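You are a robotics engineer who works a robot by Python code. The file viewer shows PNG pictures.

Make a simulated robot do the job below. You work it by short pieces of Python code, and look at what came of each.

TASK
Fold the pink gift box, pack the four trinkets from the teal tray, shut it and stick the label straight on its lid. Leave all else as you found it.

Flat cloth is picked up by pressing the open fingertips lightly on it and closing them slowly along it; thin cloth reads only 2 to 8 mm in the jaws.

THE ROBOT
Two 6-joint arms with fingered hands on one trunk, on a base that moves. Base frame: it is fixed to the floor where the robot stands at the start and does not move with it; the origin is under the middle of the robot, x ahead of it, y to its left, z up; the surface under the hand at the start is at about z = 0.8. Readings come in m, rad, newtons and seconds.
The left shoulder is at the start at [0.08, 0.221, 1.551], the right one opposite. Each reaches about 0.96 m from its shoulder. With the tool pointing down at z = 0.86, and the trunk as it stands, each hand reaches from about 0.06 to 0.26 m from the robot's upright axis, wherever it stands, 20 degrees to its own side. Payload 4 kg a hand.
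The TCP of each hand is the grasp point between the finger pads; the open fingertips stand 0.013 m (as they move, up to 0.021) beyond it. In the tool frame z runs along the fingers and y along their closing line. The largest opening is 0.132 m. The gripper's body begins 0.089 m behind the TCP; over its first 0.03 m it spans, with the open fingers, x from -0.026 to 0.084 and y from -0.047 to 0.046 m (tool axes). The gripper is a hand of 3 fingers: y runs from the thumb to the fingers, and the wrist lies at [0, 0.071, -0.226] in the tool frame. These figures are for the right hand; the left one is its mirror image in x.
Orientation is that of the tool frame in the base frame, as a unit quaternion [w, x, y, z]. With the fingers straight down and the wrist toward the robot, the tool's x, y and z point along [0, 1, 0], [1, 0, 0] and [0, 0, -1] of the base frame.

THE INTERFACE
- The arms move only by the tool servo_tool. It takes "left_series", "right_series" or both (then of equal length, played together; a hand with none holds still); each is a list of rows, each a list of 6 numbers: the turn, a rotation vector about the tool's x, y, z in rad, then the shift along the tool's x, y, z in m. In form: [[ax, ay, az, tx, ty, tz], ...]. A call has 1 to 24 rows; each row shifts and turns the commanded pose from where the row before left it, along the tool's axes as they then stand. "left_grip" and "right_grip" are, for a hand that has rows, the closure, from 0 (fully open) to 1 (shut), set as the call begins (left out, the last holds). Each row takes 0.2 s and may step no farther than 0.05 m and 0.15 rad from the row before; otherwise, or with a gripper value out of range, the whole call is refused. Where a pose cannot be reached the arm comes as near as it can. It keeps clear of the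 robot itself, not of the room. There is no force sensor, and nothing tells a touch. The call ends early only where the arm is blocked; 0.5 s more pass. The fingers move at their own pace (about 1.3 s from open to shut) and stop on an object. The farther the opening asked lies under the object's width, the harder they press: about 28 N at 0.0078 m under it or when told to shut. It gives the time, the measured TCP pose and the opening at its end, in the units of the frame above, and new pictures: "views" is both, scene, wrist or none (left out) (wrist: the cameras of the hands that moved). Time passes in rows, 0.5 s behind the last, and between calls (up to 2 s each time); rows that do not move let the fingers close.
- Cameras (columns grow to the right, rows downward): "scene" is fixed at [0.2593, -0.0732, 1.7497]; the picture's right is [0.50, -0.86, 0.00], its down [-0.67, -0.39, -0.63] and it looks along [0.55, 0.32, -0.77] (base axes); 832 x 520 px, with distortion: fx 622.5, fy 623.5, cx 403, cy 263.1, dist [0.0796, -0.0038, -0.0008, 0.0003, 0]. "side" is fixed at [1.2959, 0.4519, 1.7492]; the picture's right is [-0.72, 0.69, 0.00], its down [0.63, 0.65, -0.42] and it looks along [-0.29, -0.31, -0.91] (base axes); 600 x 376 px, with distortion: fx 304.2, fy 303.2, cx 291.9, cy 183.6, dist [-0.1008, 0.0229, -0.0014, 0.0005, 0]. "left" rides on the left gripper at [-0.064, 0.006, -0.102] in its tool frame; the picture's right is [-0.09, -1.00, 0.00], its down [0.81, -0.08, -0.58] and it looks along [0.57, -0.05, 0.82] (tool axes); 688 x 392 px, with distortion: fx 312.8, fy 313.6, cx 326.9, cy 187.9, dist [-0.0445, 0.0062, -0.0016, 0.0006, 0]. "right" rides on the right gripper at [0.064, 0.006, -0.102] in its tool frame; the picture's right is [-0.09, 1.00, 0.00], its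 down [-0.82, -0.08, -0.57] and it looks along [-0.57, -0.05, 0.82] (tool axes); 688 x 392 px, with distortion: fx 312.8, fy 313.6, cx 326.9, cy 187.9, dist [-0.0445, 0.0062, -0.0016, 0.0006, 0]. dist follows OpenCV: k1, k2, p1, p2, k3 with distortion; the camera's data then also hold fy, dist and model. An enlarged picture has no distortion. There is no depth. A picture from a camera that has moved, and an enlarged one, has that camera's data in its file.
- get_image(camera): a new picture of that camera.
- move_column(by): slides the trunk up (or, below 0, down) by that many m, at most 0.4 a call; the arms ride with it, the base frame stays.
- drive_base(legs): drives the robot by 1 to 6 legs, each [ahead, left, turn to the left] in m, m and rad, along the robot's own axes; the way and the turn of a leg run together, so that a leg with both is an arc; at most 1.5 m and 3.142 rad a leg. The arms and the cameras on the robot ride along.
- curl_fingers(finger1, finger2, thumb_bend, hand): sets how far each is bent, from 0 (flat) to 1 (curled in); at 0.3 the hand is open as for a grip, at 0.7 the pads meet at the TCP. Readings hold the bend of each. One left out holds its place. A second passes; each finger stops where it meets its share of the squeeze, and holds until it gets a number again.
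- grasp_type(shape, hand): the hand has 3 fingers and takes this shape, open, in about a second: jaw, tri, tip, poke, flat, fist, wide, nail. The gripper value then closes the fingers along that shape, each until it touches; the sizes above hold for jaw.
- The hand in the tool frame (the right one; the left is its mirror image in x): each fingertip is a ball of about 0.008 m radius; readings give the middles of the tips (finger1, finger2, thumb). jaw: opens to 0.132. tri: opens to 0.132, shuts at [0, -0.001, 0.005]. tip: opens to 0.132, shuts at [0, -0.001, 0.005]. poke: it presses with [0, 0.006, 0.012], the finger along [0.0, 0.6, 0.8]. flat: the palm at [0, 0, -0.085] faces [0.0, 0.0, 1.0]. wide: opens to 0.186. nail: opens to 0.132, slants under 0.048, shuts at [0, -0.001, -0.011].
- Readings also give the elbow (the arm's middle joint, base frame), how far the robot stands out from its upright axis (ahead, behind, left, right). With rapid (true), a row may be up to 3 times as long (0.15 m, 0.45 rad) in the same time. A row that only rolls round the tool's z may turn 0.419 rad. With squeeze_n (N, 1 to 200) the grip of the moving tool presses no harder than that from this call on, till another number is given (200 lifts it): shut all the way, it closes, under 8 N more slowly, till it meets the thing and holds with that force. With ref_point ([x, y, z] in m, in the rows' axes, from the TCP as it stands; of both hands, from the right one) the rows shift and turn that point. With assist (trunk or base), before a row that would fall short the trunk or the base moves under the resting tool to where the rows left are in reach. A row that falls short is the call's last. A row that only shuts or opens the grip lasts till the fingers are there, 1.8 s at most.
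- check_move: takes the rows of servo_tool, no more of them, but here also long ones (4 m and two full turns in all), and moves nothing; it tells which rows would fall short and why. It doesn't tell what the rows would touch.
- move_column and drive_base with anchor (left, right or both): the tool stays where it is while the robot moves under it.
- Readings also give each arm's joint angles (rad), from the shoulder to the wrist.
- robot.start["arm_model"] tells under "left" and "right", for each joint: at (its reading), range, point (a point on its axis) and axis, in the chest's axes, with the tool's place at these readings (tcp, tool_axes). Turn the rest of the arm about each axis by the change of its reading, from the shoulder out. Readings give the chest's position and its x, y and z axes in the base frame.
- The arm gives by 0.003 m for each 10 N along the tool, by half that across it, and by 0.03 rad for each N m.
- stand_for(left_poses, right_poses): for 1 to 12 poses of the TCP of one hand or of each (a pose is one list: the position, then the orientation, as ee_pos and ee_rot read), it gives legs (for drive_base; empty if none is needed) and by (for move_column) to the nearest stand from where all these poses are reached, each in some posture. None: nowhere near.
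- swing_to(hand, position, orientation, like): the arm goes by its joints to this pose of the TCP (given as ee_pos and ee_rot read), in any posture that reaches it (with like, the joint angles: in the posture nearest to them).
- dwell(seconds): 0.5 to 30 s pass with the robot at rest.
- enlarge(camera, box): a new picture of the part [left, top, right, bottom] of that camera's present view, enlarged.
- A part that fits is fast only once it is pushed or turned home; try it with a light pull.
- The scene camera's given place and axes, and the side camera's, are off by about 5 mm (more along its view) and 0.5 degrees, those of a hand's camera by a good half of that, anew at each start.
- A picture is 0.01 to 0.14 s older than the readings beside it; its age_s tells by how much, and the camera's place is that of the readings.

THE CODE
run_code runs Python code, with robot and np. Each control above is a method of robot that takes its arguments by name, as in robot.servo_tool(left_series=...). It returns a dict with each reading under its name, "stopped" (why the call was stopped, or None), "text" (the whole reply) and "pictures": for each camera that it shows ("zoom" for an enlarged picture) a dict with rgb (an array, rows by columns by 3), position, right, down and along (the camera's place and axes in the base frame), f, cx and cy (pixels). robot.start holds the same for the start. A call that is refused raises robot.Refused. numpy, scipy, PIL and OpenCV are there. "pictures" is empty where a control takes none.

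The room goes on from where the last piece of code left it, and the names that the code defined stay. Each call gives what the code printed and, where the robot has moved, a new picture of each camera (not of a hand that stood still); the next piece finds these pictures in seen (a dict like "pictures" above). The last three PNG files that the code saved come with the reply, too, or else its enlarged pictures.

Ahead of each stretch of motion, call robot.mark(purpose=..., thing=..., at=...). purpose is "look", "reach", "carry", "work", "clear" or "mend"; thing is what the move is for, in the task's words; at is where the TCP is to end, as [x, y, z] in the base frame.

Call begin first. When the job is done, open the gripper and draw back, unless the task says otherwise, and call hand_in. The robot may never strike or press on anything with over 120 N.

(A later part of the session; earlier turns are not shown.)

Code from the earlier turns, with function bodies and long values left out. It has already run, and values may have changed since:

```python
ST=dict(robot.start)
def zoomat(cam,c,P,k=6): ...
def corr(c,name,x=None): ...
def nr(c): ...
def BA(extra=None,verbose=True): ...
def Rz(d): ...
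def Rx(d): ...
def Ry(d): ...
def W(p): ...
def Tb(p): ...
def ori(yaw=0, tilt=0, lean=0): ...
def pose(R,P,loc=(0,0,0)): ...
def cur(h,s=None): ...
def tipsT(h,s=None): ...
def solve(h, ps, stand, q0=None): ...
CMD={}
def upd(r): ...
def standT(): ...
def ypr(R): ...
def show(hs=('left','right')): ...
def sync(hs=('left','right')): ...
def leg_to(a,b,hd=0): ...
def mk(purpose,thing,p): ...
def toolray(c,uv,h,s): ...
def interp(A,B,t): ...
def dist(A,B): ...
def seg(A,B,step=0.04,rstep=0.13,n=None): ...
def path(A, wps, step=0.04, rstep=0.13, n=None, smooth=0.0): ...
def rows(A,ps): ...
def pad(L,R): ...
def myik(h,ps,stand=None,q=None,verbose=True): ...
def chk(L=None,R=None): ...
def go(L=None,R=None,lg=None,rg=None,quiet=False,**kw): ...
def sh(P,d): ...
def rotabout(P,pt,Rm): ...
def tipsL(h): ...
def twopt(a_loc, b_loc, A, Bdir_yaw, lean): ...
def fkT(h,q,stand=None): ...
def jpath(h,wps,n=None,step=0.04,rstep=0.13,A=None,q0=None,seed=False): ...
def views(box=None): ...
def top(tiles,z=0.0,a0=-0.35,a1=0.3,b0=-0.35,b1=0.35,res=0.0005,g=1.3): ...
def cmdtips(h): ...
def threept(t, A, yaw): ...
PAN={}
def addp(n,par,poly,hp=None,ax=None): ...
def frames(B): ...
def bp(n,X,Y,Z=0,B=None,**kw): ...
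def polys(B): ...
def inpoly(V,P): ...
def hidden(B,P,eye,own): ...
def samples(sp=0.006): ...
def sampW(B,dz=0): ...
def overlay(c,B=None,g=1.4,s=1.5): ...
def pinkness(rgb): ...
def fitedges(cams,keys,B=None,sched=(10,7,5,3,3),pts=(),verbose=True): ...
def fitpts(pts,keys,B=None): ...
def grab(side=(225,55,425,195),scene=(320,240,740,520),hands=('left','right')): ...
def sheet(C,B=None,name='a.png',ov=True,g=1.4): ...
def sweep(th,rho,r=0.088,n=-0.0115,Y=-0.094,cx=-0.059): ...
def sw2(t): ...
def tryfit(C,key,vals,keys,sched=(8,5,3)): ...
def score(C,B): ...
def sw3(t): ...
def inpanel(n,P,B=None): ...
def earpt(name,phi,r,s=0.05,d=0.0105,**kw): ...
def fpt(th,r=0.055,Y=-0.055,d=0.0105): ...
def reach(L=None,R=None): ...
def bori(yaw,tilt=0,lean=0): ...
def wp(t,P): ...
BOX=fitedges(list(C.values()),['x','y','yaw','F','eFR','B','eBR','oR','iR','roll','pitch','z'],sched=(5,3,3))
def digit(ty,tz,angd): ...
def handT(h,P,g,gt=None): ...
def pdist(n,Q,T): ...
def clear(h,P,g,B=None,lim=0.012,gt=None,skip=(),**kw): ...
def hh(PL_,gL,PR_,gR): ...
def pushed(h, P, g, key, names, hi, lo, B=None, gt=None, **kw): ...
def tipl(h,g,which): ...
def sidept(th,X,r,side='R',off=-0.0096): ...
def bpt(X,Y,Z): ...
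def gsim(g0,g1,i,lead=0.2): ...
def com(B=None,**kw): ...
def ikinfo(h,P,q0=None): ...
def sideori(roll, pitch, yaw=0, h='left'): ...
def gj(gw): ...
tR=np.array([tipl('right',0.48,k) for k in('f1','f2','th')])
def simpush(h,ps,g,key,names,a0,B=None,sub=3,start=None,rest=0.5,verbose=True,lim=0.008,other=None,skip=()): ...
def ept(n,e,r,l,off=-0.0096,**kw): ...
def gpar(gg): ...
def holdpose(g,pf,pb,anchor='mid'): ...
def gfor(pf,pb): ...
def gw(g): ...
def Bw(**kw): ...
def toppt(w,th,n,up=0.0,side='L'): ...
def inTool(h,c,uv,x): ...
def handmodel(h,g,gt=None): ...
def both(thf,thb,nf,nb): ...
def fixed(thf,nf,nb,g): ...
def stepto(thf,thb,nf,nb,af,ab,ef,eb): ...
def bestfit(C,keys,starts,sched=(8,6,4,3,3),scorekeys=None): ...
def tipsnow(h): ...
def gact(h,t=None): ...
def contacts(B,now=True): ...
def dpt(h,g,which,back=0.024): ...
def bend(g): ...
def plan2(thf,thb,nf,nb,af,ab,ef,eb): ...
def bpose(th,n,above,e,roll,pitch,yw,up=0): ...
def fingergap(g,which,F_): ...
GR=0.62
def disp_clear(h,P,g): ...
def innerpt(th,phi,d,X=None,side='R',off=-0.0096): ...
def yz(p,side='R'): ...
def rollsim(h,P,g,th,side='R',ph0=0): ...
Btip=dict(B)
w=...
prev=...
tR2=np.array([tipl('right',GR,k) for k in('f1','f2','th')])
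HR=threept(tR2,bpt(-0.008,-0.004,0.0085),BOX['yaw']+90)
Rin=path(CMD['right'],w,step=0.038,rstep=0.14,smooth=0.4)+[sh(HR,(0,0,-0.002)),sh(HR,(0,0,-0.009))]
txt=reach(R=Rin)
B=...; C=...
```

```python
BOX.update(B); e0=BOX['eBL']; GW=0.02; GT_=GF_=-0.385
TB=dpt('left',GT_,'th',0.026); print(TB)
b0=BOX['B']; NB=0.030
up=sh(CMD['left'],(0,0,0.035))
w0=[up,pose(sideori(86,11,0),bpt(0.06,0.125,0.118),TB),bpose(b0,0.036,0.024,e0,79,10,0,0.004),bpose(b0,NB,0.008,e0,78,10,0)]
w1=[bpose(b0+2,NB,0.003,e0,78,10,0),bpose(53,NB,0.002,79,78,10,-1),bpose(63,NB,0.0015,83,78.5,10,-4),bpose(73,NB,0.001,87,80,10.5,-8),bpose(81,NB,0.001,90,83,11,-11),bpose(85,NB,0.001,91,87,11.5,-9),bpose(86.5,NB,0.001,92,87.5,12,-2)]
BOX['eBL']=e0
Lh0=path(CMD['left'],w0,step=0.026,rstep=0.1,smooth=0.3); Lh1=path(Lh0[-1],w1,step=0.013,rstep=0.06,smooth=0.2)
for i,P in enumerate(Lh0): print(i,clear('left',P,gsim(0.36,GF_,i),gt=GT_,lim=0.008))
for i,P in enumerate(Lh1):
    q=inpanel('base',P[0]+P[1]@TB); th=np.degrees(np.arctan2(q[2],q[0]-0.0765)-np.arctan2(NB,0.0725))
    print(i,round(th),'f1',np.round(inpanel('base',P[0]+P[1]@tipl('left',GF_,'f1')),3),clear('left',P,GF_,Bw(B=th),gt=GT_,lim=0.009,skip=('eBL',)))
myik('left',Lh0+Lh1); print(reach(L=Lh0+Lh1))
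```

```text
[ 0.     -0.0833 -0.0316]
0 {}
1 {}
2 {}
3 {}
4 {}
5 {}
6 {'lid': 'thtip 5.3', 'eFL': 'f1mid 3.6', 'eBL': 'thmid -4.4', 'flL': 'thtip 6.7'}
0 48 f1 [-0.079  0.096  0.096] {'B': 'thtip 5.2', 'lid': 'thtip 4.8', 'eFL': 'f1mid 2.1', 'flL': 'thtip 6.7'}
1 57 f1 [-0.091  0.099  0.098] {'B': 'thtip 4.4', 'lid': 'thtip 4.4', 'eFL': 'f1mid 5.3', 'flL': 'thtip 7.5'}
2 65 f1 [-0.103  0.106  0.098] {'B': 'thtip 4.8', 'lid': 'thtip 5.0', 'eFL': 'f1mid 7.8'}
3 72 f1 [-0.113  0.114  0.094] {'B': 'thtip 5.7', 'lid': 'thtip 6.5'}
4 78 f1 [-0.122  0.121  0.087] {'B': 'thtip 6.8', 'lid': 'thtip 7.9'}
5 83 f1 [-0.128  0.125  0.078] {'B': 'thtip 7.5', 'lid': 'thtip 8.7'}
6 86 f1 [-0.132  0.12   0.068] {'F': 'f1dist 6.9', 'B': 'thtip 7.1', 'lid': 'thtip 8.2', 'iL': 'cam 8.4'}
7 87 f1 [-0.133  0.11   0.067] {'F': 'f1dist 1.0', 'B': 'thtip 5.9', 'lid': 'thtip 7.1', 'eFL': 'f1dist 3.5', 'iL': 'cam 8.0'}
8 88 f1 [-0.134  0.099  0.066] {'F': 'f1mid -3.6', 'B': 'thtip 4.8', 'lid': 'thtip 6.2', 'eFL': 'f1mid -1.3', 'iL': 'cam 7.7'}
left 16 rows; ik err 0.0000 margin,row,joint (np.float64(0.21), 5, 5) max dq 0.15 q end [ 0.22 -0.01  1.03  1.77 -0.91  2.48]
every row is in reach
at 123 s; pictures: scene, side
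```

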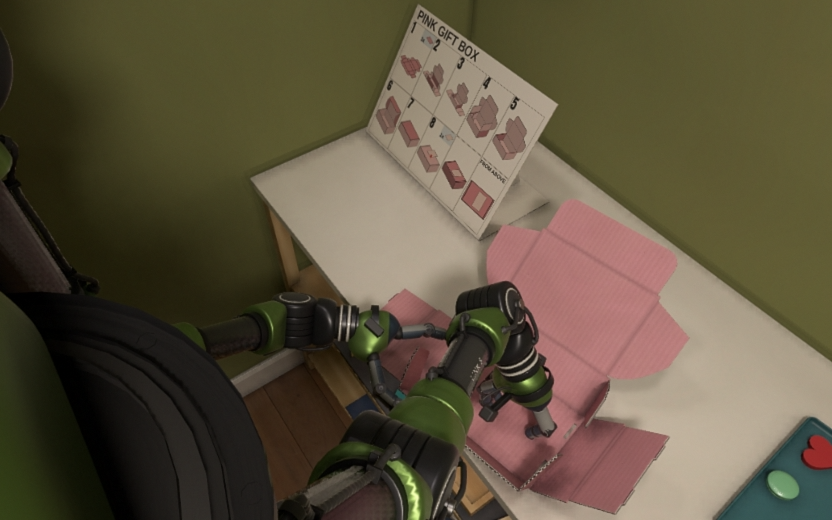

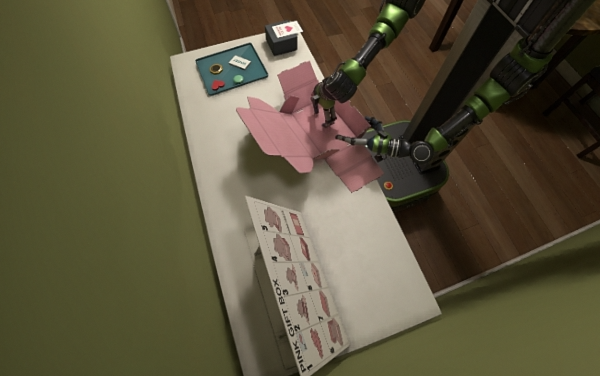

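```python
w1=[bpose(b0+2,NB,0.003,e0,78,10,0),bpose(53,NB,0.002,79,78,10,-1),bpose(63,NB,0.001,83,79,11,-4),bpose(73,NB,0.0005,87,82,12.5,-9),bpose(81,NB,0.0,90,88,15,-12),bpose(84.5,NB,-0.0005,91,95.5,17.5,-10),bpose(86,NB,-0.001,92,97,18,-3)]
BOX['eBL']=e0
Lh1=path(Lh0[-1],w1,step=0.013,rstep=0.06,smooth=0.2)
for i,P in enumerate(Lh1):
    q=inpanel('base',P[0]+P[1]@TB); th=np.degrees(np.arctan2(q[2],q[0]-0.0765)-np.arctan2(NB,0.0725))
    print(i,round(th),'f2',np.round(inpanel('base',P[0]+P[1]@tipl('left',GF_,'f2')),3),clear('left',P,GF_,Bw(B=th),gt=GT_,lim=0.007,skip=('eBL','lid','flL')))
txt=reach(L=Lh0+Lh1); print(txt)
if 'every row' in txt:
    mk('mend','back wall of the pink gift box',Lh1[-1][0])
    go(L=Lh0+Lh1,lg=GW)
    C=grab(side=(225,45,425,195),scene=(320,220,740,520))
    B=bestfit(C,['x','y','yaw','F','B','eBL','eFL','eFR','eBR','oR'],[dict(B=b_,eBL=e_,eBR=84) for b_,e_ in((79,80),(83,86),(86,92),(89,86))],sched=(8,6,4,3,3))
    contacts(B,False); sheet(C,B)
```

```text
0 48 f2 [-0.074  0.092  0.119] {'B': 'thtip 5.3', 'eFL': 'f1mid 1.9'}
1 56 f2 [-0.085  0.095  0.121] {'B': 'thtip 4.3', 'eFL': 'f1mid 4.7'}
2 64 f2 [-0.097  0.1    0.119] {'B': 'thtip 4.5', 'eFL': 'f1mid 5.8'}
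3 69 f2 [-0.106  0.107  0.114] {'B': 'thtip 5.1'}
4 74 f2 [-0.113  0.114  0.109] {'B': 'thtip 6.1'}
5 77 f2 [-0.119  0.119  0.101] {'B': 'thtip 6.6'}
6 81 f2 [-0.124  0.124  0.092] {}
7 83 f2 [-0.128  0.126  0.082] {}
8 85 f2 [-0.13   0.126  0.071] {}
9 86 f2 [-0.131  0.125  0.061] {'B': 'thtip 7.0', 'iL': 'cam 4.8'}
10 87 f2 [-0.133  0.115  0.059] {'F': 'f2dist 2.5', 'B': 'thtip 5.7', 'eFL': 'f2dist 4.5', 'iL': 'cam 3.7', 'table': 'cam 6.2'}
11 88 f2 [-0.133  0.105  0.056] {'F': 'f2mid -3.4', 'B': 'thtip 4.6', 'eFL': 'f2mid -1.5', 'iL': 'cam 2.6', 'table': 'cam 5.1'}
every row is in reach
NOTE ["left joints allow a turn about the tool's z of: [0.698, -0.349]"]
left [-0.1246  0.0915  0.0564] yaw,tilt,lean [163.5 -24.4  70.2] gap 0.1818  err(mm) [2.3 0.9 3.3] rot [ 0.2 -1.4 -0.4]
   tips [[-0.2222, 0.0941, 0.0352], [-0.2262, 0.0859, 0.0567], [-0.0267, 0.1153, 0.0746]] q [ 0.241  0.003  0.998  1.792 -0.976  2.238]
t 127.8 stand [-0.606 -0.001  0.708  0.451] stopped None
{'x': -0.0748, 'y': 0.0109, 'yaw': 12.3, 'F': 57.2, 'B': 85.2, 'eBL': 85.1, 'eFL': 77.0, 'eFR': 76.8, 'eBR': 82.8, 'oR': 45.4} n [699, 697, 307, 188] med 0.74
{'eFL': 'n -0.0228 above -0.0173 tipin -0.0031', 'eBL': 'n 0.0357 above 0.0057 tipin 0.0243'} g -0.37 -0.4
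at 128 s; pictures: scene, left, side, a.png
```

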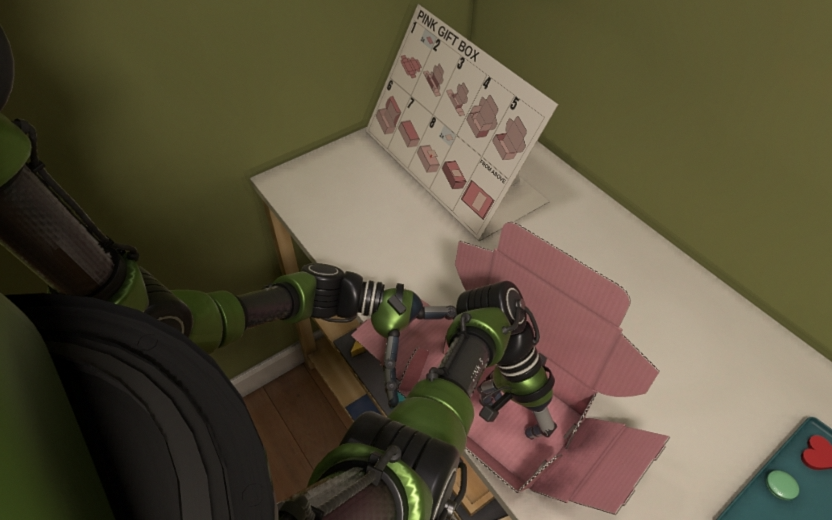

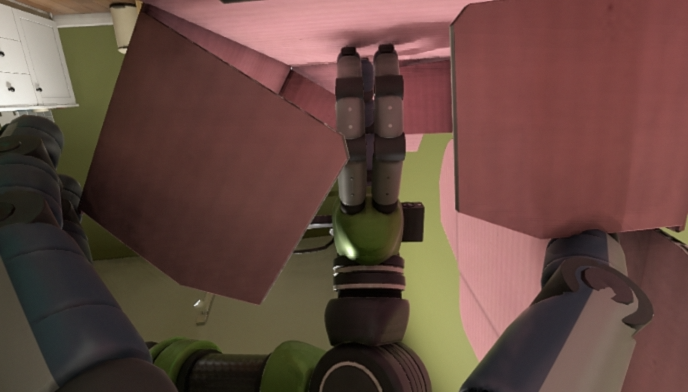

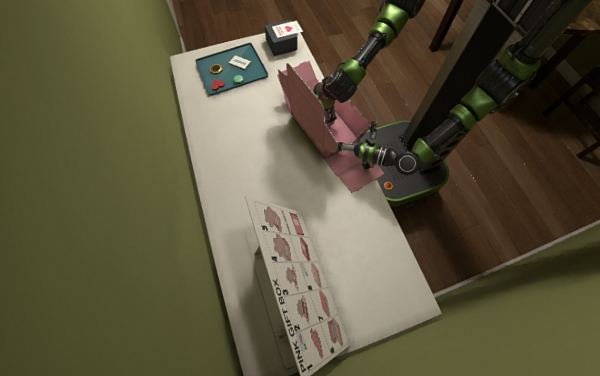

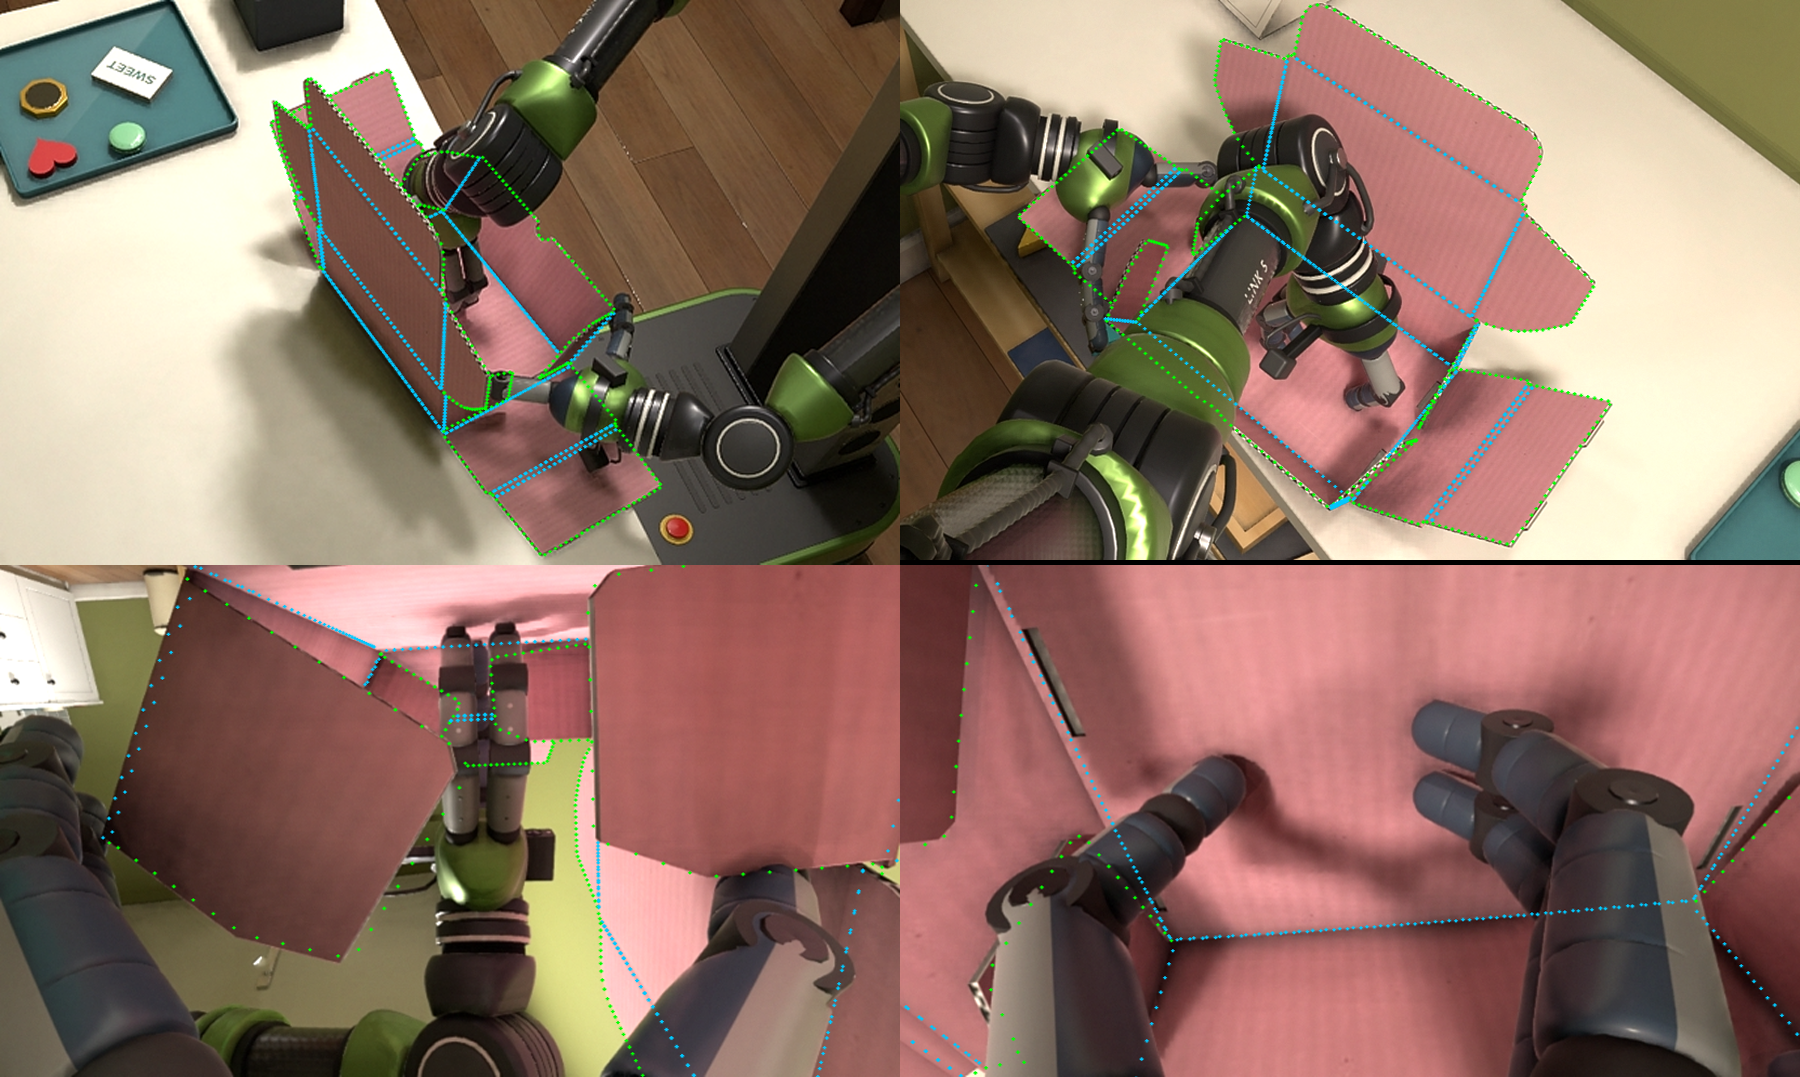

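```python
BOX.update(B)
Pa=cur('left'); thc=Pa[0]+Pa[1]@TB; print('thumb contact',np.round(inpanel('base',thc),4))
def hp(roll,pitch,yw,d=(0,0,0)): return pose(sideori(roll,pitch,yw),thc+bpt(*d)-bpt(0,0,0),TB)
def fgap(P,g,which,panel,Bx):
    Q,r_,N=handT('left',P,g,GT_); idx=[i for i,x in enumerate(N) if x.startswith(which)]; d,q=pdist(panel,Q[idx],frames(Bx)); j=(d-r_[idx]).argmin(); return round((d-r_[idx])[j],4),str(N[idx][j]),np.round(inpanel('base',Q[idx][j]),3).tolist()
def gtouch(P,which,F_):
    for g in np.arange(-0.3,0.7,0.01):
        d=fgap(P,g,which,'F',Bw(F=F_))
        if d[0]<-0.001: return round(g,2),d
print('now',gtouch(Pa,'f1',87),gtouch(Pa,'f2',87))
for rl,pt in((86,12),(85,12),(92,13.5),(93,14)):
    P=hp(rl,pt,-3); print(rl,'f1',gtouch(P,'f1',87))
    print('   f2 sweep',[(g,fgap(P,g,'f2','F',Bw(F=86))[0],fgap(P,g,'f2','eFL',Bw(F=86))[0]) for g in(0.3,0.45,0.6,0.75,0.9,1.0)])
    print('   ',fgap(P,0.95,'f2','eFL',Bw(F=86)),clear('left',P,0.4,Bw(F=86),gt=GT_,lim=0.015))
```

```text
thumb contact [0.0521 0.1111 0.0773]
now (np.float64(0.26), (np.float64(-0.0014), 'f1tip', [-0.086, 0.094, 0.035])) (np.float64(0.3), (np.float64(-0.0013), 'f2tip', [-0.087, 0.086, 0.058]))
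86 f1 (np.float64(0.3), (np.float64(-0.0014), 'f1tip', [-0.088, 0.083, 0.067]))
   f2 sweep [(0.3, np.float64(0.008), np.float64(0.0172)), (0.45, np.float64(0.0077), np.float64(0.0158)), (0.6, np.float64(0.011), np.float64(0.0151)), (0.75, np.float64(0.0135), np.float64(0.0151)), (0.9, np.float64(0.0164), np.float64(0.0149)), (1.0, np.float64(0.0181), np.float64(0.0148))]
    (np.float64(0.015), 'f2mid', [-0.065, 0.111, 0.097]) {'F': 'f1tip -8.5', 'B': 'thtip 5.7', 'lid': 'thtip 6.1', 'eFL': 'f1mid -2.3', 'eBL': 'thmid -3.9', 'flL': 'thdist 13.2', 'iL': 'cam 13.7'}
85 f1 (np.float64(0.3), (np.float64(-0.0014), 'f1tip', [-0.088, 0.083, 0.07]))
   f2 sweep [(0.3, np.float64(0.0102), np.float64(0.0194)), (0.45, np.float64(0.0099), np.float64(0.0181)), (0.6, np.float64(0.0131), np.float64(0.0173)), (0.75, np.float64(0.0155), np.float64(0.0172)), (0.9, np.float64(0.0184), np.float64(0.017)), (1.0, np.float64(0.0199), np.float64(0.0169))]
    (np.float64(0.017), 'f2mid', [-0.064, 0.11, 0.099]) {'F': 'f1dist -8.4', 'B': 'thtip 5.7', 'lid': 'thtip 6.2', 'eFL': 'f1mid -1.4', 'eBL': 'thmid -3.8', 'flL': 'thdist 13.2'}
92 f1 (np.float64(0.29), (np.float64(-0.0011), 'f1tip', [-0.087, 0.087, 0.052]))
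   f2 sweep [(0.3, np.float64(-0.003), np.float64(0.0049)), (0.45, np.float64(-0.0054), np.float64(0.0025)), (0.6, np.float64(-0.0021), np.float64(0.0011)), (0.75, np.float64(0.0022), np.float64(0.0019)), (0.9, np.float64(0.0059), np.float64(0.0022)), (1.0, np.float64(0.0088), np.float64(0.0026))]
    (np.float64(0.0026), 'f2mid', [-0.066, 0.113, 0.084]) {'F': 'f1dist -8.5', 'B': 'thtip 5.8', 'lid': 'thtip 6.0', 'eFL': 'f1mid -3.2', 'eBL': 'thmid -4.3', 'flL': 'thdist 13.3', 'oL': 'cam 13.7', 'sL': 'cam 10.5', 'iL': 'cam 7.0', 'table': 'cam 9.5'}
93 f1 (np.float64(0.29), (np.float64(-0.0013), 'f1tip', [-0.087, 0.088, 0.05]))
   f2 sweep [(0.3, np.float64(-0.003), np.float64(0.0032)), (0.45, np.float64(-0.0075), np.float64(0.0005)), (0.6, np.float64(-0.0041), np.float64(-0.0012)), (0.75, np.float64(0.0004), np.float64(-0.0002)), (0.9, np.float64(0.0046), np.float64(0.0001)), (1.0, np.float64(0.0077), np.float64(0.0006))]
    (np.float64(0.0006), 'f2mid', [-0.066, 0.114, 0.082]) {'F': 'f2dist -8.7', 'B': 'thtip 5.8', 'lid': 'thtip 6.0', 'eFL': 'f1mid -3.3', 'eBL': 'thmid -4.4', 'flL': 'thdist 13.3', 'oL': 'cam 13.7', 'sL': 'cam 10.3', 'iL': 'cam 6.4', 'table': 'cam 8.9'}
at 128 s; pictures: none, as the robot has not moved
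```

```python
show()
print(BOX)
C=grab()
sheet(C,BOX)
```

```text
campix (c, P)
ray (c, uv)
hit (c, uv, z)
tri (obs)
zoom (cam, box)
W (p)
save (name, img, g=1.0, s=1)
ortho (tiles, z, x0, x1, y0, y1, res=0.0005, grid=0.05)
tileset (cam, l, t, r_, b, w, h)
ortho2 (tiles, z, O, ang, a0, a1, b0, b1, res=0.0005, grid=0.05, g=1.3)
q2R (q)
R2q (R)
rod (a, t)
fk (h, q, full=False)
ik (h, p, R, q0, lim=True, it=60)
tipsW (s, h)
mark (c, P, r=0.008, col=(255, 255, 0), img=None, g=1.0, s=1)
crop (c, P, half, s, g=2.0)
zoomat (cam, c, P, k=6)
corr (c, name, x=None)
nr (c)
BA (extra=None, verbose=True)
Rz (d)
Rx (d)
Ry (d)
Tb (p)
ori (yaw=0, tilt=0, lean=0)
pose (R, P, loc=(0, 0, 0))
cur (h, s=None)
tipsT (h, s=None)
solve (h, ps, stand, q0=None)
rows (A, ps)
upd (r)
standT ()
ypr (R)
show (hs=('left', 'right'))
sync (hs=('left', 'right'))
leg_to (a, b, hd=0)
mk (purpose, thing, p)
toolray (c, uv, h, s)
interp (A, B, t)
dist (A, B)
seg (A, B, step=0.04, rstep=0.13, n=None)
path (A, wps, step=0.04, rstep=0.13, n=None, smooth=0.0)
pad (L, R)
myik (h, ps, stand=None, q=None, verbose=True)
chk (L=None, R=None)
sh (P, d)
rotabout (P, pt, Rm)
tipsL (h)
twopt (a_loc, b_loc, A, Bdir_yaw, lean)
sweep (th, rho, r=0.088, n=-0.0115, Y=-0.094, cx=-0.059)
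fkT (h, q, stand=None)
jpath (h, wps, n=None, step=0.04, rstep=0.13, A=None, q0=None, seed=False)
views (box=None)
top (tiles, z=0.0, a0=-0.35, a1=0.3, b0=-0.35, b1=0.35, res=0.0005, g=1.3)
cmdtips (h)
threept (t, A, yaw)
addp (n, par, poly, hp=None, ax=None)
frames (B)
bp (n, X, Y, Z=0, B=None, **kw)
polys (B)
inpoly (V, P)
hidden (B, P, eye, own)
samples (sp=0.006)
sampW (B, dz=0)
overlay (c, B=None, g=1.4, s=1.5)
pinkness (rgb)
fitedges (cams, keys, B=None, sched=(10, 7, 5, 3, 3), pts=(), verbose=True)
fitpts (pts, keys, B=None)
grab (side=(225, 55, 425, 195), scene=(320, 240, 740, 520), hands=('left', 'right'))
sheet (C, B=None, name='a.png', ov=True, g=1.4)
sw2 (t)
sw3 (t)
tryfit (C, key, vals, keys, sched=(8, 5, 3))
score (C, B)
inpanel (n, P, B=None)
earpt (name, phi, r, s=0.05, d=0.0105, **kw)
fpt (th, r=0.055, Y=-0.055, d=0.0105)
reach (L=None, R=None)
bori (yaw, tilt=0, lean=0)
wp (t, P)
f (R)
digit (ty, tz, angd)
handmodel (h, g, gt=None)
handT (h, P, g, gt=None)
pdist (n, Q, T)
clear (h, P, g, B=None, lim=0.012, gt=None, skip=(), **kw)
hh (PL_, gL, PR_, gR)
pushed (h, P, g, key, names, hi, lo, B=None, gt=None, **kw)
tipl (h, g, which)
sidept (th, X, r, side='R', off=-0.0096)
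bpt (X, Y, Z)
gsim (g0, g1, i, lead=0.2)
com (B=None, **kw)
ikinfo (h, P, q0=None)
sideori (roll, pitch, yaw=0, h='left')
gj (gw)
simpush (h, ps, g, key, names, a0, B=None, sub=3, start=None, rest=0.5, verbose=True, lim=0.008, other=None, skip=())
ept (n, e, r, l, off=-0.0096, **kw)
gpar (gg)
dpt (h, g, which, back=0.024)
toppt (w, th, n, up=0.0, side='L')
holdpose (g, pf, pb, anchor='mid')
gfor (pf, pb)
gw (g)
Bw (**kw)
inTool (h, c, uv, x)
both (thf, thb, nf, nb)
fixed (thf, nf, nb, g)
gact (h, t=None)
contacts (B, now=True)
stepto (thf, thb, nf, nb, af, ab, ef, eb)
bestfit (C, keys, starts, sched=(8, 6, 4, 3, 3), scorekeys=None)
tipsnow (h)
bend (g)
plan2 (thf, thb, nf, nb, af, ab, ef, eb)
bpose (th, n, above, e, roll, pitch, yw, up=0)
fingergap (g, which, F_)
disp_clear (h, P, g)
innerpt (th, phi, d, X=None, side='R', off=-0.0096)
yz (p, side='R')
rollsim (h, P, g, th, side='R', ph0=0)
hp (roll, pitch, yw, d=(0, 0, 0))
fgap (P, g, which, panel, Bx)
gtouch (P, which, F_)
left [-0.1246  0.0915  0.0564] yaw,tilt,lean [163.5 -24.4  70.2] gap 0.1818  err(mm) [2.3 0.9 3.3] rot [ 0.2 -1.4 -0.4]
   tips [[-0.2222, 0.0941, 0.0352], [-0.2262, 0.0859, 0.0567], [-0.0267, 0.1153, 0.0746]] q [ 0.241  0.003  0.998  1.792 -0.976  2.238]
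right [-0.0759 -0.027   0.0145] yaw,tilt,lean [102.6   0.5  -0.2] gap 0.0502  err(mm) [-0.9  1.7 10. ] rot [-0.3 -0.3 -0.1]
   tips [[-0.0948, 0.0026, 0.0096], [-0.0715, 0.0096, 0.01], [-0.0689, -0.0599, 0.0106]] q [-0.536  0.438  0.812 -0.651 -1.517 -1.121]
t 127.8 stand [-0.606 -0.001  0.708  0.451] stopped None
{'x': np.float64(-0.07477550846385235), 'y': np.float64(0.010916693903704722), 'z': 0.0005, 'yaw': np.float64(12.268385299197806), 'pitch': 0, 'roll': 0, 'F': np.float64(57.16097446931889), 'B': np.float64(85.237216696771), 'lid': 0, 'tuck': 0.0, 'eFL': np.float64(76.9610971399828), 'eBL': np.float64(85.07162659214411), 'flL': 0.0, 'oL': 0, 'sL': 0.0, 'iL': 0.0, 'eFR': np.float64(76.79357267210453), 'eBR': np.float64(82.78789458738838), 'flR': 0.0, 'oR': np.float64(45.43680936778361), 'sR': 0.0, 'iR': 0}
at 128 s; pictures: a.png
```

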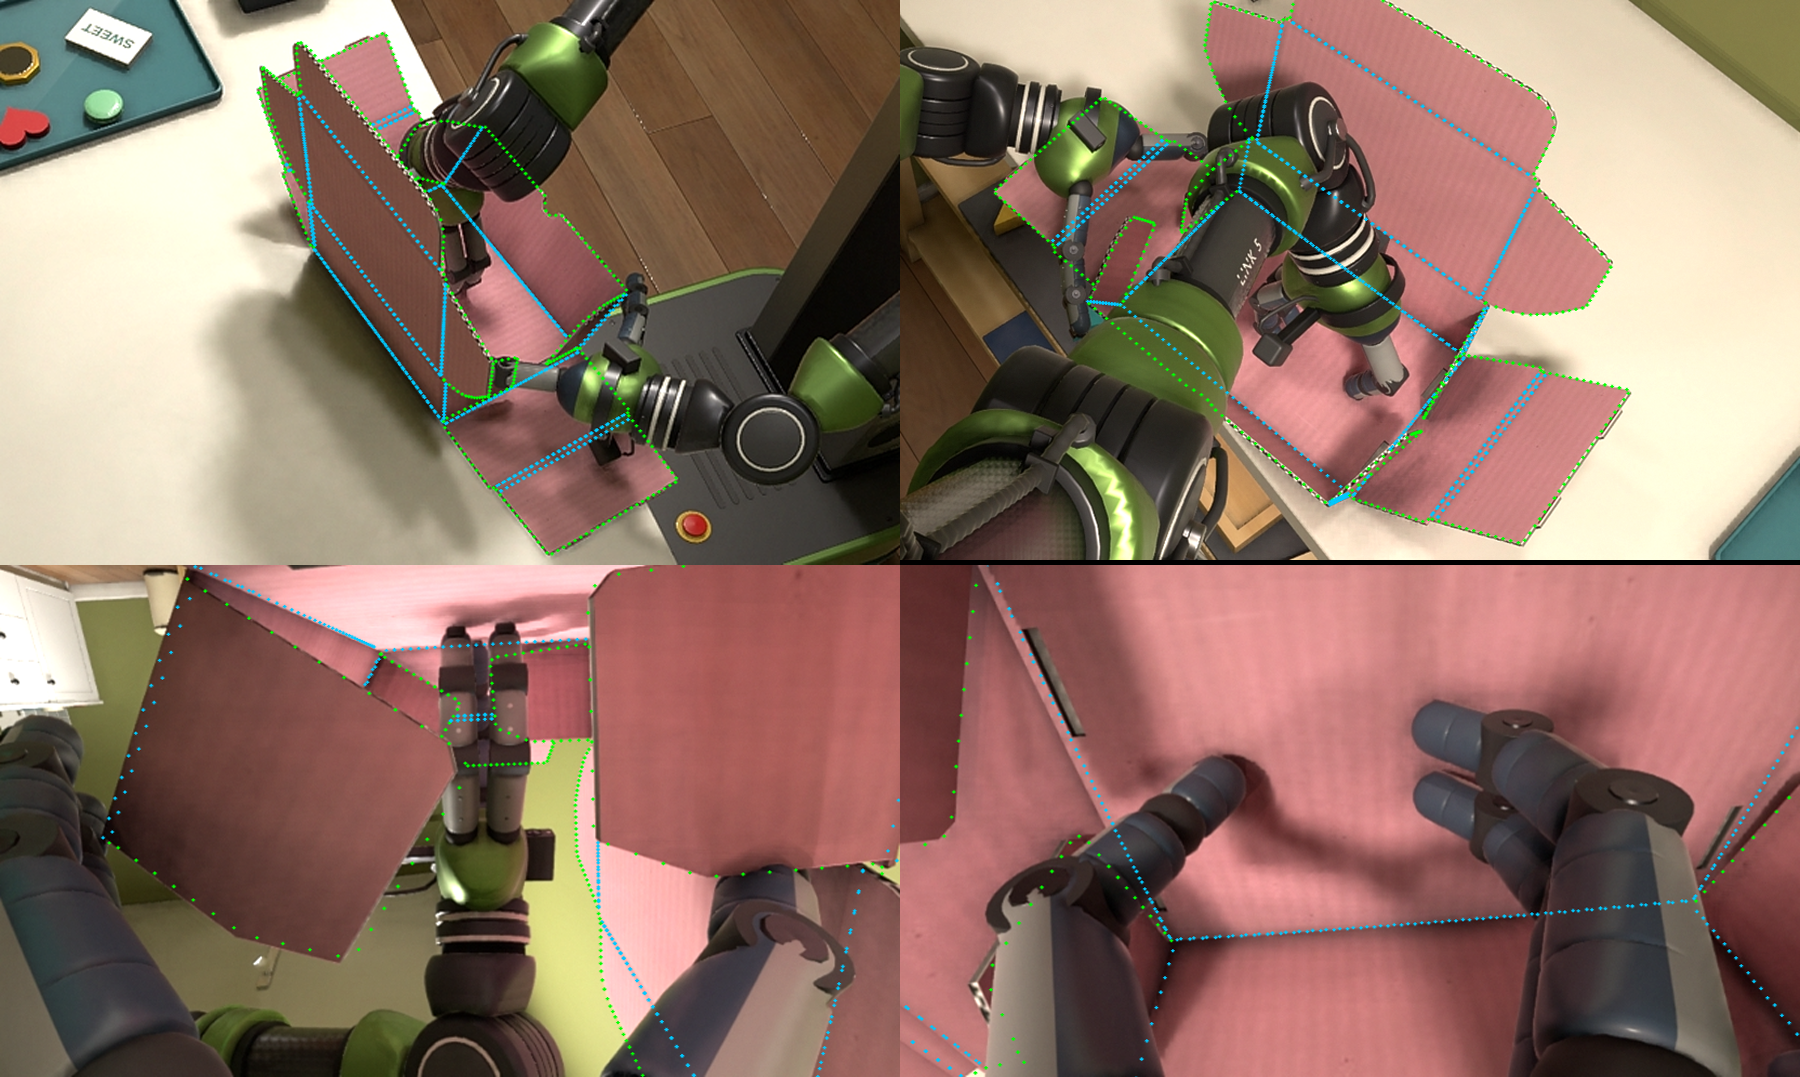

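```python
P=cur('left')
for F_ in (80,84,87,90):
    print(F_,gtouch(P,'f1',F_),gtouch(P,'f2',F_))
print(ST['text'][:3000])
```

```text
80 (np.float64(0.13), (np.float64(-0.0013), 'f1mid', [-0.092, 0.118, 0.042])) (np.float64(0.03), (np.float64(-0.0011), 'f2mid', [-0.096, 0.121, 0.068]))
84 (np.float64(0.22), (np.float64(-0.0013), 'f1mid', [-0.089, 0.118, 0.042])) (np.float64(0.22), (np.float64(-0.0011), 'f2mid', [-0.093, 0.116, 0.066]))
87 (np.float64(0.26), (np.float64(-0.0014), 'f1tip', [-0.086, 0.094, 0.035])) (np.float64(0.3), (np.float64(-0.0013), 'f2tip', [-0.087, 0.086, 0.058]))
90 (np.float64(0.29), (np.float64(-0.0014), 'f1tip', [-0.084, 0.094, 0.035])) (np.float64(0.35), (np.float64(-0.0014), 'f2tip', [-0.084, 0.086, 0.059]))
t: 0.0
left_ee_pos: [0.4421, 0.5947, 0.898]
left_ee_rot: [0.0, 0.707, 0.708, -0.001]
left_finger_gap: 0.1319
left_shape: jaw
left_bend: [0.3, 0.3, 0.3]
left_fingertips: [[-0.0125, 0.0737, 0.0055], [0.0119, 0.0738, 0.0057], [-0.0001, -0.0752, 0.0041]]
left_joint angles: [0.714, 0.663, 0.0, 0.559, -0.442, -1.765, -0.677]
left_elbow: [0.2752, 0.391, 1.2783]
right_ee_pos: [0.5584, -0.2648, 0.898]
right_ee_rot: [0.0, 0.707, 0.707, -0.002]
right_finger_gap: 0.132
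right_shape: jaw
right_bend: [0.3, 0.3, 0.3]
right_fingertips: [[0.012, 0.0739, 0.0043], [-0.0132, 0.0741, 0.0046], [0.0001, -0.0754, 0.0037]]
right_joint angles: [0.084, 0.541, 0.0, 0.773, -0.059, -2.007, -0.089]
right_elbow: [0.3055, -0.2399, 1.2472]
trunk travel left (down, up): [-0.803, 0.037]
robot x, y, heading: [0.0007, -0.0024, 0.0]
stands out: [0.686, 0.29, 0.649, 0.307]
chest position: [0.0036, 0.0017, 1.5507]
chest axes: [[1.0, 0.0, -0.003], [0.0, 1.0, -0.0009], [0.003, 0.0009, 1.0]]
at 128 s; pictures: none, as the robot has not moved
```

```python
print(ST['left_bend'])
mk('work','front wall of the gift box',cur('left')[0])
r=upd(robot.curl_fingers(finger1=bend(0.27),finger2=bend(0.28),hand='left'))
print(r['left_bend'],r['left_fingertips']); show()
C=grab(side=(225,45,425,195),scene=(320,220,740,520))
BOX2=bestfit(C,['x','y','yaw','F','B','eFL','eBL','eFR','eBR','oR'],[dict(F=f_) for f_ in (75,82,88)])
sheet(C,BOX2)
```

```text
[0.06, 0.04, 0.25]
[0.36, 0.4, 0.09] [[-0.0121, 0.0646, 0.0063], [0.0122, 0.0563, 0.0089], [-0.0007, -0.1032, -0.0146]]
left [-0.1259  0.0923  0.0564] yaw,tilt,lean [163.5 -24.4  70.2] gap 0.1544  err(mm) [1.  1.8 3.3] rot [ 0.2 -1.4 -0.4]
   tips [[-0.1873, 0.083, 0.034], [-0.181, 0.0736, 0.0572], [-0.0265, 0.118, 0.0747]] q [ 0.243  0.002  1.     1.791 -0.977  2.239]
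right [-0.076  -0.0261  0.0141] yaw,tilt,lean [102.6   0.3  -0.2] gap 0.0515  err(mm) [-1.1  2.6  9.6] rot [-0.5 -0.3 -0.1]
   tips [[-0.0949, 0.0069, 0.0089], [-0.0712, 0.0081, 0.0093], [-0.0687, -0.0596, 0.0109]] q [-0.538  0.442  0.805 -0.651 -1.517 -1.119]
t 129.4 stand [-0.606 -0.     0.708  0.565] stopped None
{'x': -0.0745, 'y': 0.0112, 'yaw': 12.2, 'F': 82.7, 'B': 85.1, 'eFL': 77.1, 'eBL': 83.6, 'eFR': 81.9, 'eBR': 82.5, 'oR': 45.2} n [695, 656, 239, 195] med 0.79
at 129 s; pictures: scene, left, side, a.png
```

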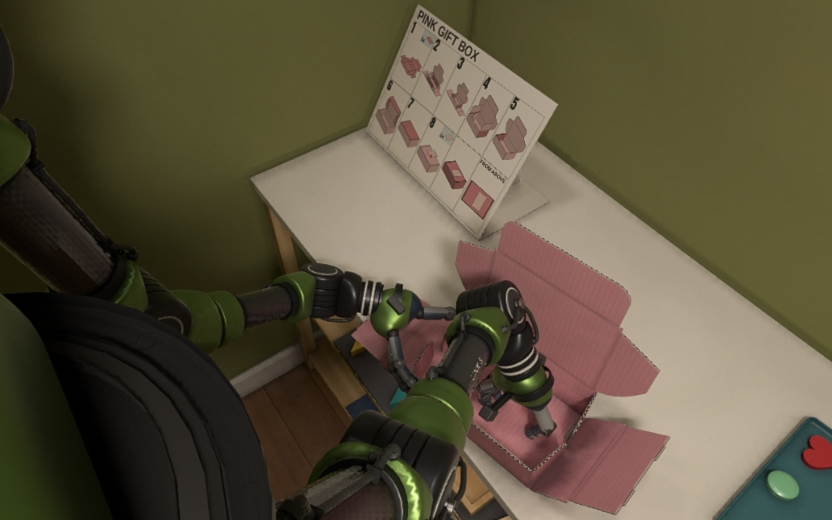

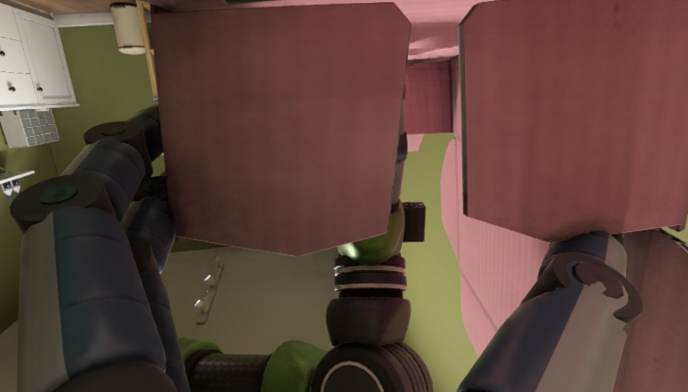

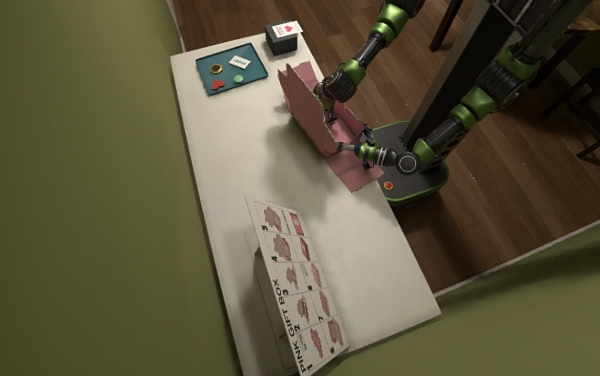

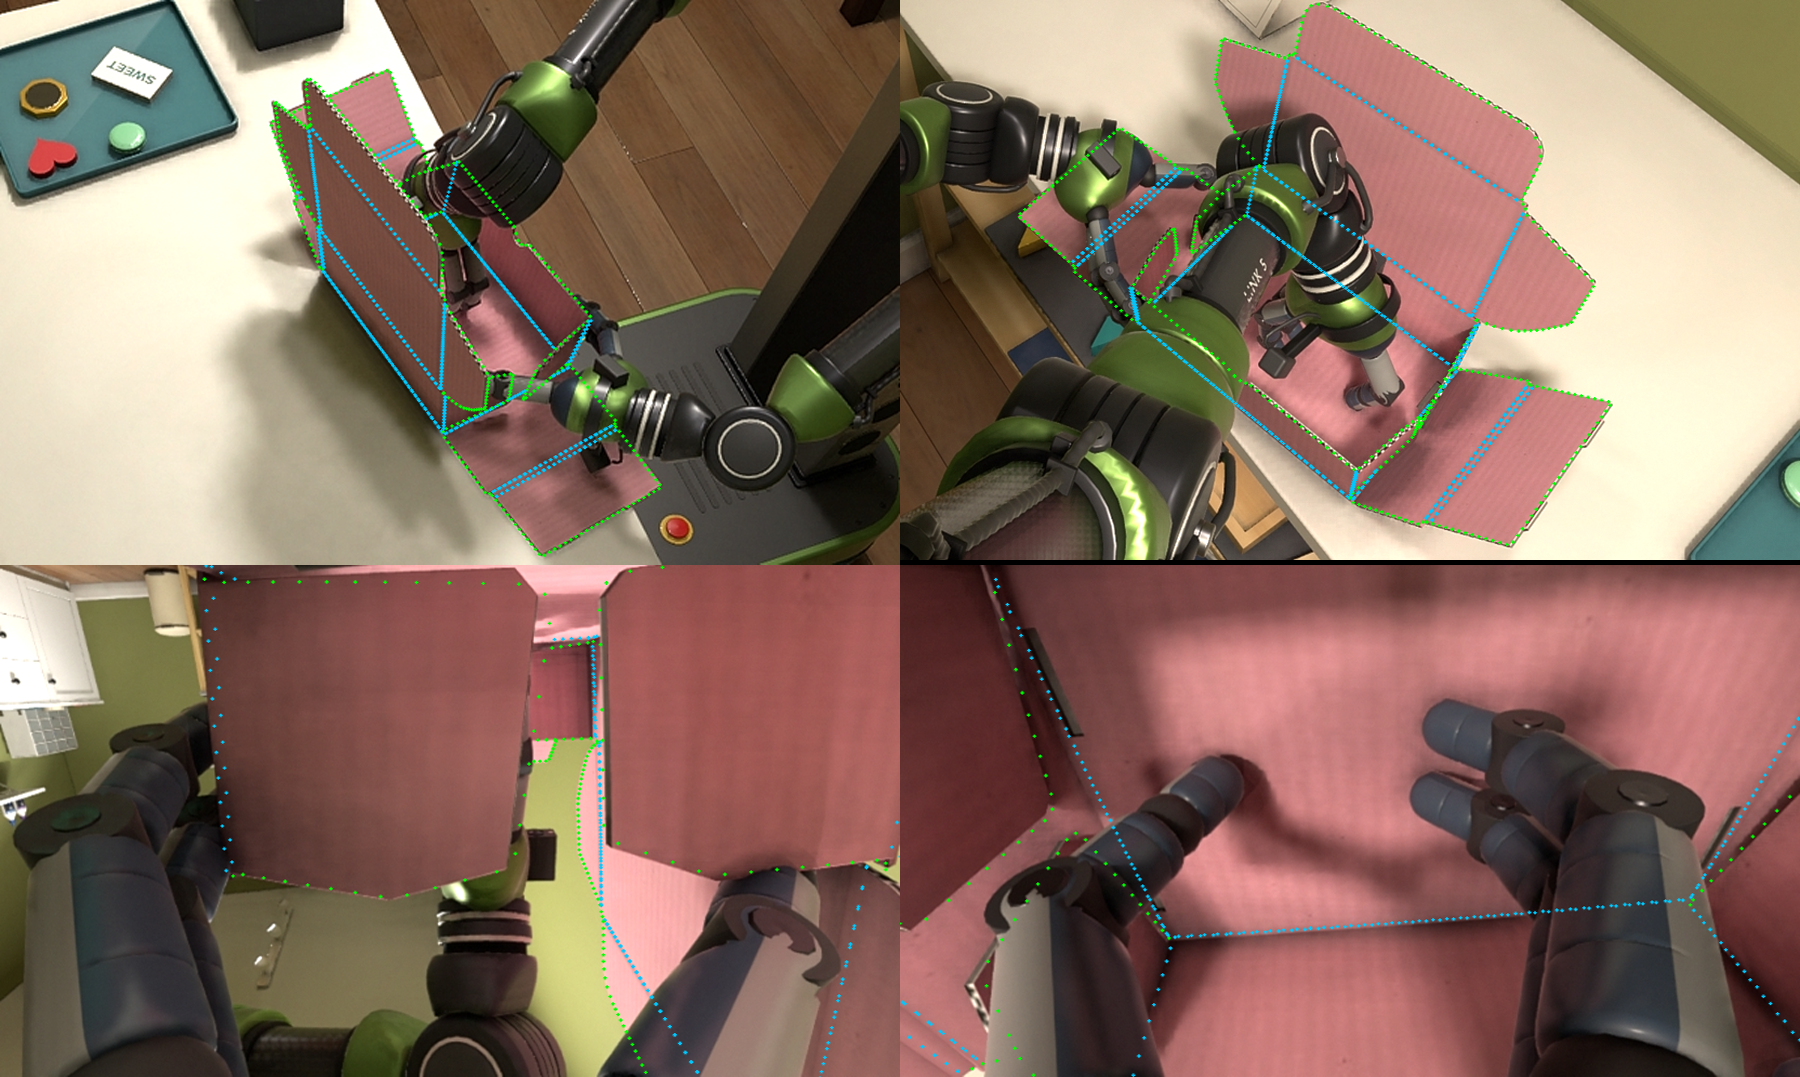

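```python
BOX.update(BOX2)
def handT3(h,P,g1,g2,gt):
    Q1,r1,N=handT(h,P,g1,gt); Q2,_,_=handT(h,P,g2,gt); m=np.array([x.startswith('f2') for x in N]); Q1[m]=Q2[m]; return Q1,r1,N
def clear3(h,P,g1,g2,gt,B=None,lim=0.008):
    B=B or BOX; T=frames(B); Q,r,N=handT3(h,P,g1,g2,gt); out={}
    for w in('f1','f2','th','other'):
        m=np.array([(x[:2]==w) if w!='other' else x[:2] not in('f1','f2','th') for x in N])
        for n in PAN:
            d,q=pdist(n,Q[m],T); d=d-r[m]; i=d.argmin()
            if d[i]<lim: out[w+':'+n]='%s %.1f'%(N[m][i],d[i]*1000)
    return out
print('now',clear3('left',cur('left'),0.14,0.27,GT_))
print('actual thumb contact',np.round(inpanel('base',cur('left')[0]+cur('left')[1]@TB),4),'thc',np.round(inpanel('base',thc),4))
print('cmd thumb',np.round(inpanel('base',CMD['left'][0]+CMD['left'][1]@TB),4))
for roll,pitch in((97,18),(92,15),(89,12),(88,12),(88,15),(86,15),(85,18),(86,12)):
    P=hp(roll,pitch,-3)
    print(roll,pitch,'f1 g',gtouch(P,'f1',88),'f2 tip',np.round(inpanel('base',P[0]+P[1]@tipl('left',0.3,'f2')),4))
    for g2 in(0.3,0.5,0.7,0.9): print('     g2',g2,clear3('left',P,0.28,g2,GT_,Bw(F=88),lim=0.006))
```

```text
now {'f1:F': 'f1mid 2.1', 'f1:eFL': 'f1mid 3.6', 'f2:F': 'f2mid -2.5', 'f2:eFL': 'f2mid -1.1', 'th:B': 'thtip 7.7', 'th:lid': 'thtip 7.9', 'th:eBL': 'thmid -4.5', 'other:iL': 'cam 6.0'}
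actual thumb contact [0.0505 0.1121 0.0773] thc [0.0516 0.111  0.0773]
cmd thumb [0.0494 0.1112 0.072 ]
97 18 f1 g (np.float64(0.29), (np.float64(-0.0014), 'f1tip', [-0.085, 0.092, 0.039])) f2 tip [-0.0879  0.085   0.0614]
     g2 0.3 {'f1:F': 'f1tip -0.8', 'f1:eFL': 'f1mid 2.0', 'f2:F': 'f2tip 0.4', 'f2:eFL': 'f2mid 3.3', 'th:eBL': 'thmid -4.3'}
     g2 0.5 {'f1:F': 'f1tip -0.8', 'f1:eFL': 'f1mid 2.0', 'f2:F': 'f2dist -8.9', 'f2:eFL': 'f2mid -2.7', 'th:eBL': 'thmid -4.3'}
     g2 0.7 {'f1:F': 'f1tip -0.8', 'f1:eFL': 'f1mid 2.0', 'f2:F': 'f2mid -7.0', 'f2:eFL': 'f2mid -9.2', 'th:eBL': 'thmid -4.3'}
     g2 0.9 {'f1:F': 'f1tip -0.8', 'f1:eFL': 'f1mid 2.0', 'f2:F': 'f2mid -0.2', 'f2:eFL': 'f2mid -8.4', 'th:eBL': 'thmid -4.3'}
92 15 f1 g (np.float64(0.32), (np.float64(-0.0016), 'f1tip', [-0.086, 0.087, 0.052])) f2 tip [-0.088   0.0811  0.0748]
     g2 0.3 {'f1:F': 'f1tip 1.0', 'f1:eFL': 'f1mid 3.3', 'f2:F': 'f2tip 0.1', 'th:eBL': 'thmid -4.1'}
     g2 0.5 {'f1:F': 'f1tip 1.0', 'f1:eFL': 'f1mid 3.3', 'f2:F': 'f2dist -6.3', 'f2:eFL': 'f2mid 3.0', 'th:eBL': 'thmid -4.1'}
     g2 0.7 {'f1:F': 'f1tip 1.0', 'f1:eFL': 'f1mid 3.3', 'f2:F': 'f2mid -1.4', 'f2:eFL': 'f2mid 1.3', 'th:eBL': 'thmid -4.1'}
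     g2 0.9 {'f1:F': 'f1tip 1.0', 'f1:eFL': 'f1mid 3.3', 'f2:F': 'f2mid 3.7', 'f2:eFL': 'f2mid 2.2', 'th:eBL': 'thmid -4.1'}
89 12 f1 g (np.float64(0.32), (np.float64(-0.0011), 'f1tip', [-0.086, 0.084, 0.06])) f2 tip [-0.0876  0.0795  0.0838]
     g2 0.3 {'f1:F': 'f1tip 1.5', 'f1:eFL': 'f1mid 3.8', 'f2:F': 'f2tip 3.6', 'th:eBL': 'thmid -4.1'}
     g2 0.5 {'f1:F': 'f1tip 1.5', 'f1:eFL': 'f1mid 3.8', 'f2:F': 'f2tip 1.3', 'th:eBL': 'thmid -4.1'}
     g2 0.7 {'f1:F': 'f1tip 1.5', 'f1:eFL': 'f1mid 3.8', 'f2:F': 'f2mid 4.9', 'th:eBL': 'thmid -4.1'}
     g2 0.9 {'f1:F': 'f1tip 1.5', 'f1:eFL': 'f1mid 3.8', 'th:eBL': 'thmid -4.1'}
88 12 f1 g (np.float64(0.33), (np.float64(-0.0017), 'f1tip', [-0.086, 0.084, 0.063])) f2 tip [-0.0873  0.079   0.0861]
     g2 0.3 {'f1:F': 'f1tip 1.6', 'f1:eFL': 'f1mid 3.9', 'f2:F': 'f2tip 5.2', 'th:eBL': 'thmid -4.0'}
     g2 0.5 {'f1:F': 'f1tip 1.6', 'f1:eFL': 'f1mid 3.9', 'f2:F': 'f2tip 3.3', 'th:eBL': 'thmid -4.0'}
     g2 0.7 {'f1:F': 'f1tip 1.6', 'f1:eFL': 'f1mid 3.9', 'th:eBL': 'thmid -4.0'}
     g2 0.9 {'f1:F': 'f1tip 1.6', 'f1:eFL': 'f1mid 3.9', 'th:eBL': 'thmid -4.0'}
88 15 f1 g (np.float64(0.33), (np.float64(-0.0016), 'f1tip', [-0.086, 0.085, 0.061])) f2 tip [-0.0873  0.0786  0.0841]
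     g2 0.3 {'f1:F': 'f1tip 1.7', 'f1:eFL': 'f1mid 3.9', 'f2:F': 'f2tip 3.6', 'th:eBL': 'thmid -3.7'}
     g2 0.5 {'f1:F': 'f1tip 1.7', 'f1:eFL': 'f1mid 3.9', 'f2:F': 'f2tip 1.5', 'th:eBL': 'thmid -3.7'}
     g2 0.7 {'f1:F': 'f1tip 1.7', 'f1:eFL': 'f1mid 3.9', 'f2:F': 'f2mid 6.0', 'th:eBL': 'thmid -3.7'}
     g2 0.9 {'f1:F': 'f1tip 1.7', 'f1:eFL': 'f1mid 3.9', 'th:eBL': 'thmid -3.7'}
86 15 f1 g (np.float64(0.33), (np.float64(-0.0016), 'f1tip', [-0.086, 0.084, 0.065])) f2 tip [-0.0867  0.0773  0.0887]
     g2 0.3 {'f1:F': 'f1tip 1.7', 'f1:eFL': 'f1mid 4.0', 'th:eBL': 'thmid -3.5'}
     g2 0.5 {'f1:F': 'f1tip 1.7', 'f1:eFL': 'f1mid 4.0', 'f2:F': 'f2tip 5.5', 'th:eBL': 'thmid -3.5'}
     g2 0.7 {'f1:F': 'f1tip 1.7', 'f1:eFL': 'f1mid 4.0', 'th:eBL': 'thmid -3.5'}
     g2 0.9 {'f1:F': 'f1tip 1.7', 'f1:eFL': 'f1mid 4.0', 'th:eBL': 'thmid -3.5'}
85 18 f1 g (np.float64(0.33), (np.float64(-0.0016), 'f1tip', [-0.086, 0.083, 0.066])) f2 tip [-0.0864  0.076   0.0888]
     g2 0.3 {'f1:F': 'f1tip 1.7', 'f1:eFL': 'f1mid 4.5', 'th:eBL': 'thmid -3.1'}
     g2 0.5 {'f1:F': 'f1tip 1.7', 'f1:eFL': 'f1mid 4.5', 'f2:F': 'f2tip 5.5', 'th:eBL': 'thmid -3.1'}
     g2 0.7 {'f1:F': 'f1tip 1.7', 'f1:eFL': 'f1mid 4.5', 'th:eBL': 'thmid -3.1'}
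     g2 0.9 {'f1:F': 'f1tip 1.7', 'f1:eFL': 'f1mid 4.5', 'th:eBL': 'thmid -3.1'}
86 12 f1 g (np.float64(0.33), (np.float64(-0.0016), 'f1tip', [-0.086, 0.083, 0.067])) f2 tip [-0.0867  0.078   0.0908]
     g2 0.3 {'f1:F': 'f1tip 1.7', 'f1:eFL': 'f1mid 4.0', 'th:eBL': 'thmid -3.8'}
     g2 0.5 {'f1:F': 'f1tip 1.7', 'f1:eFL': 'f1mid 4.0', 'th:eBL': 'thmid -3.8'}
     g2 0.7 {'f1:F': 'f1tip 1.7', 'f1:eFL': 'f1mid 4.0', 'th:eBL': 'thmid -3.8'}
     g2 0.9 {'f1:F': 'f1tip 1.7', 'f1:eFL': 'f1mid 4.0', 'th:eBL': 'thmid -3.8'}
at 129 s; pictures: none, as the robot has not moved
```

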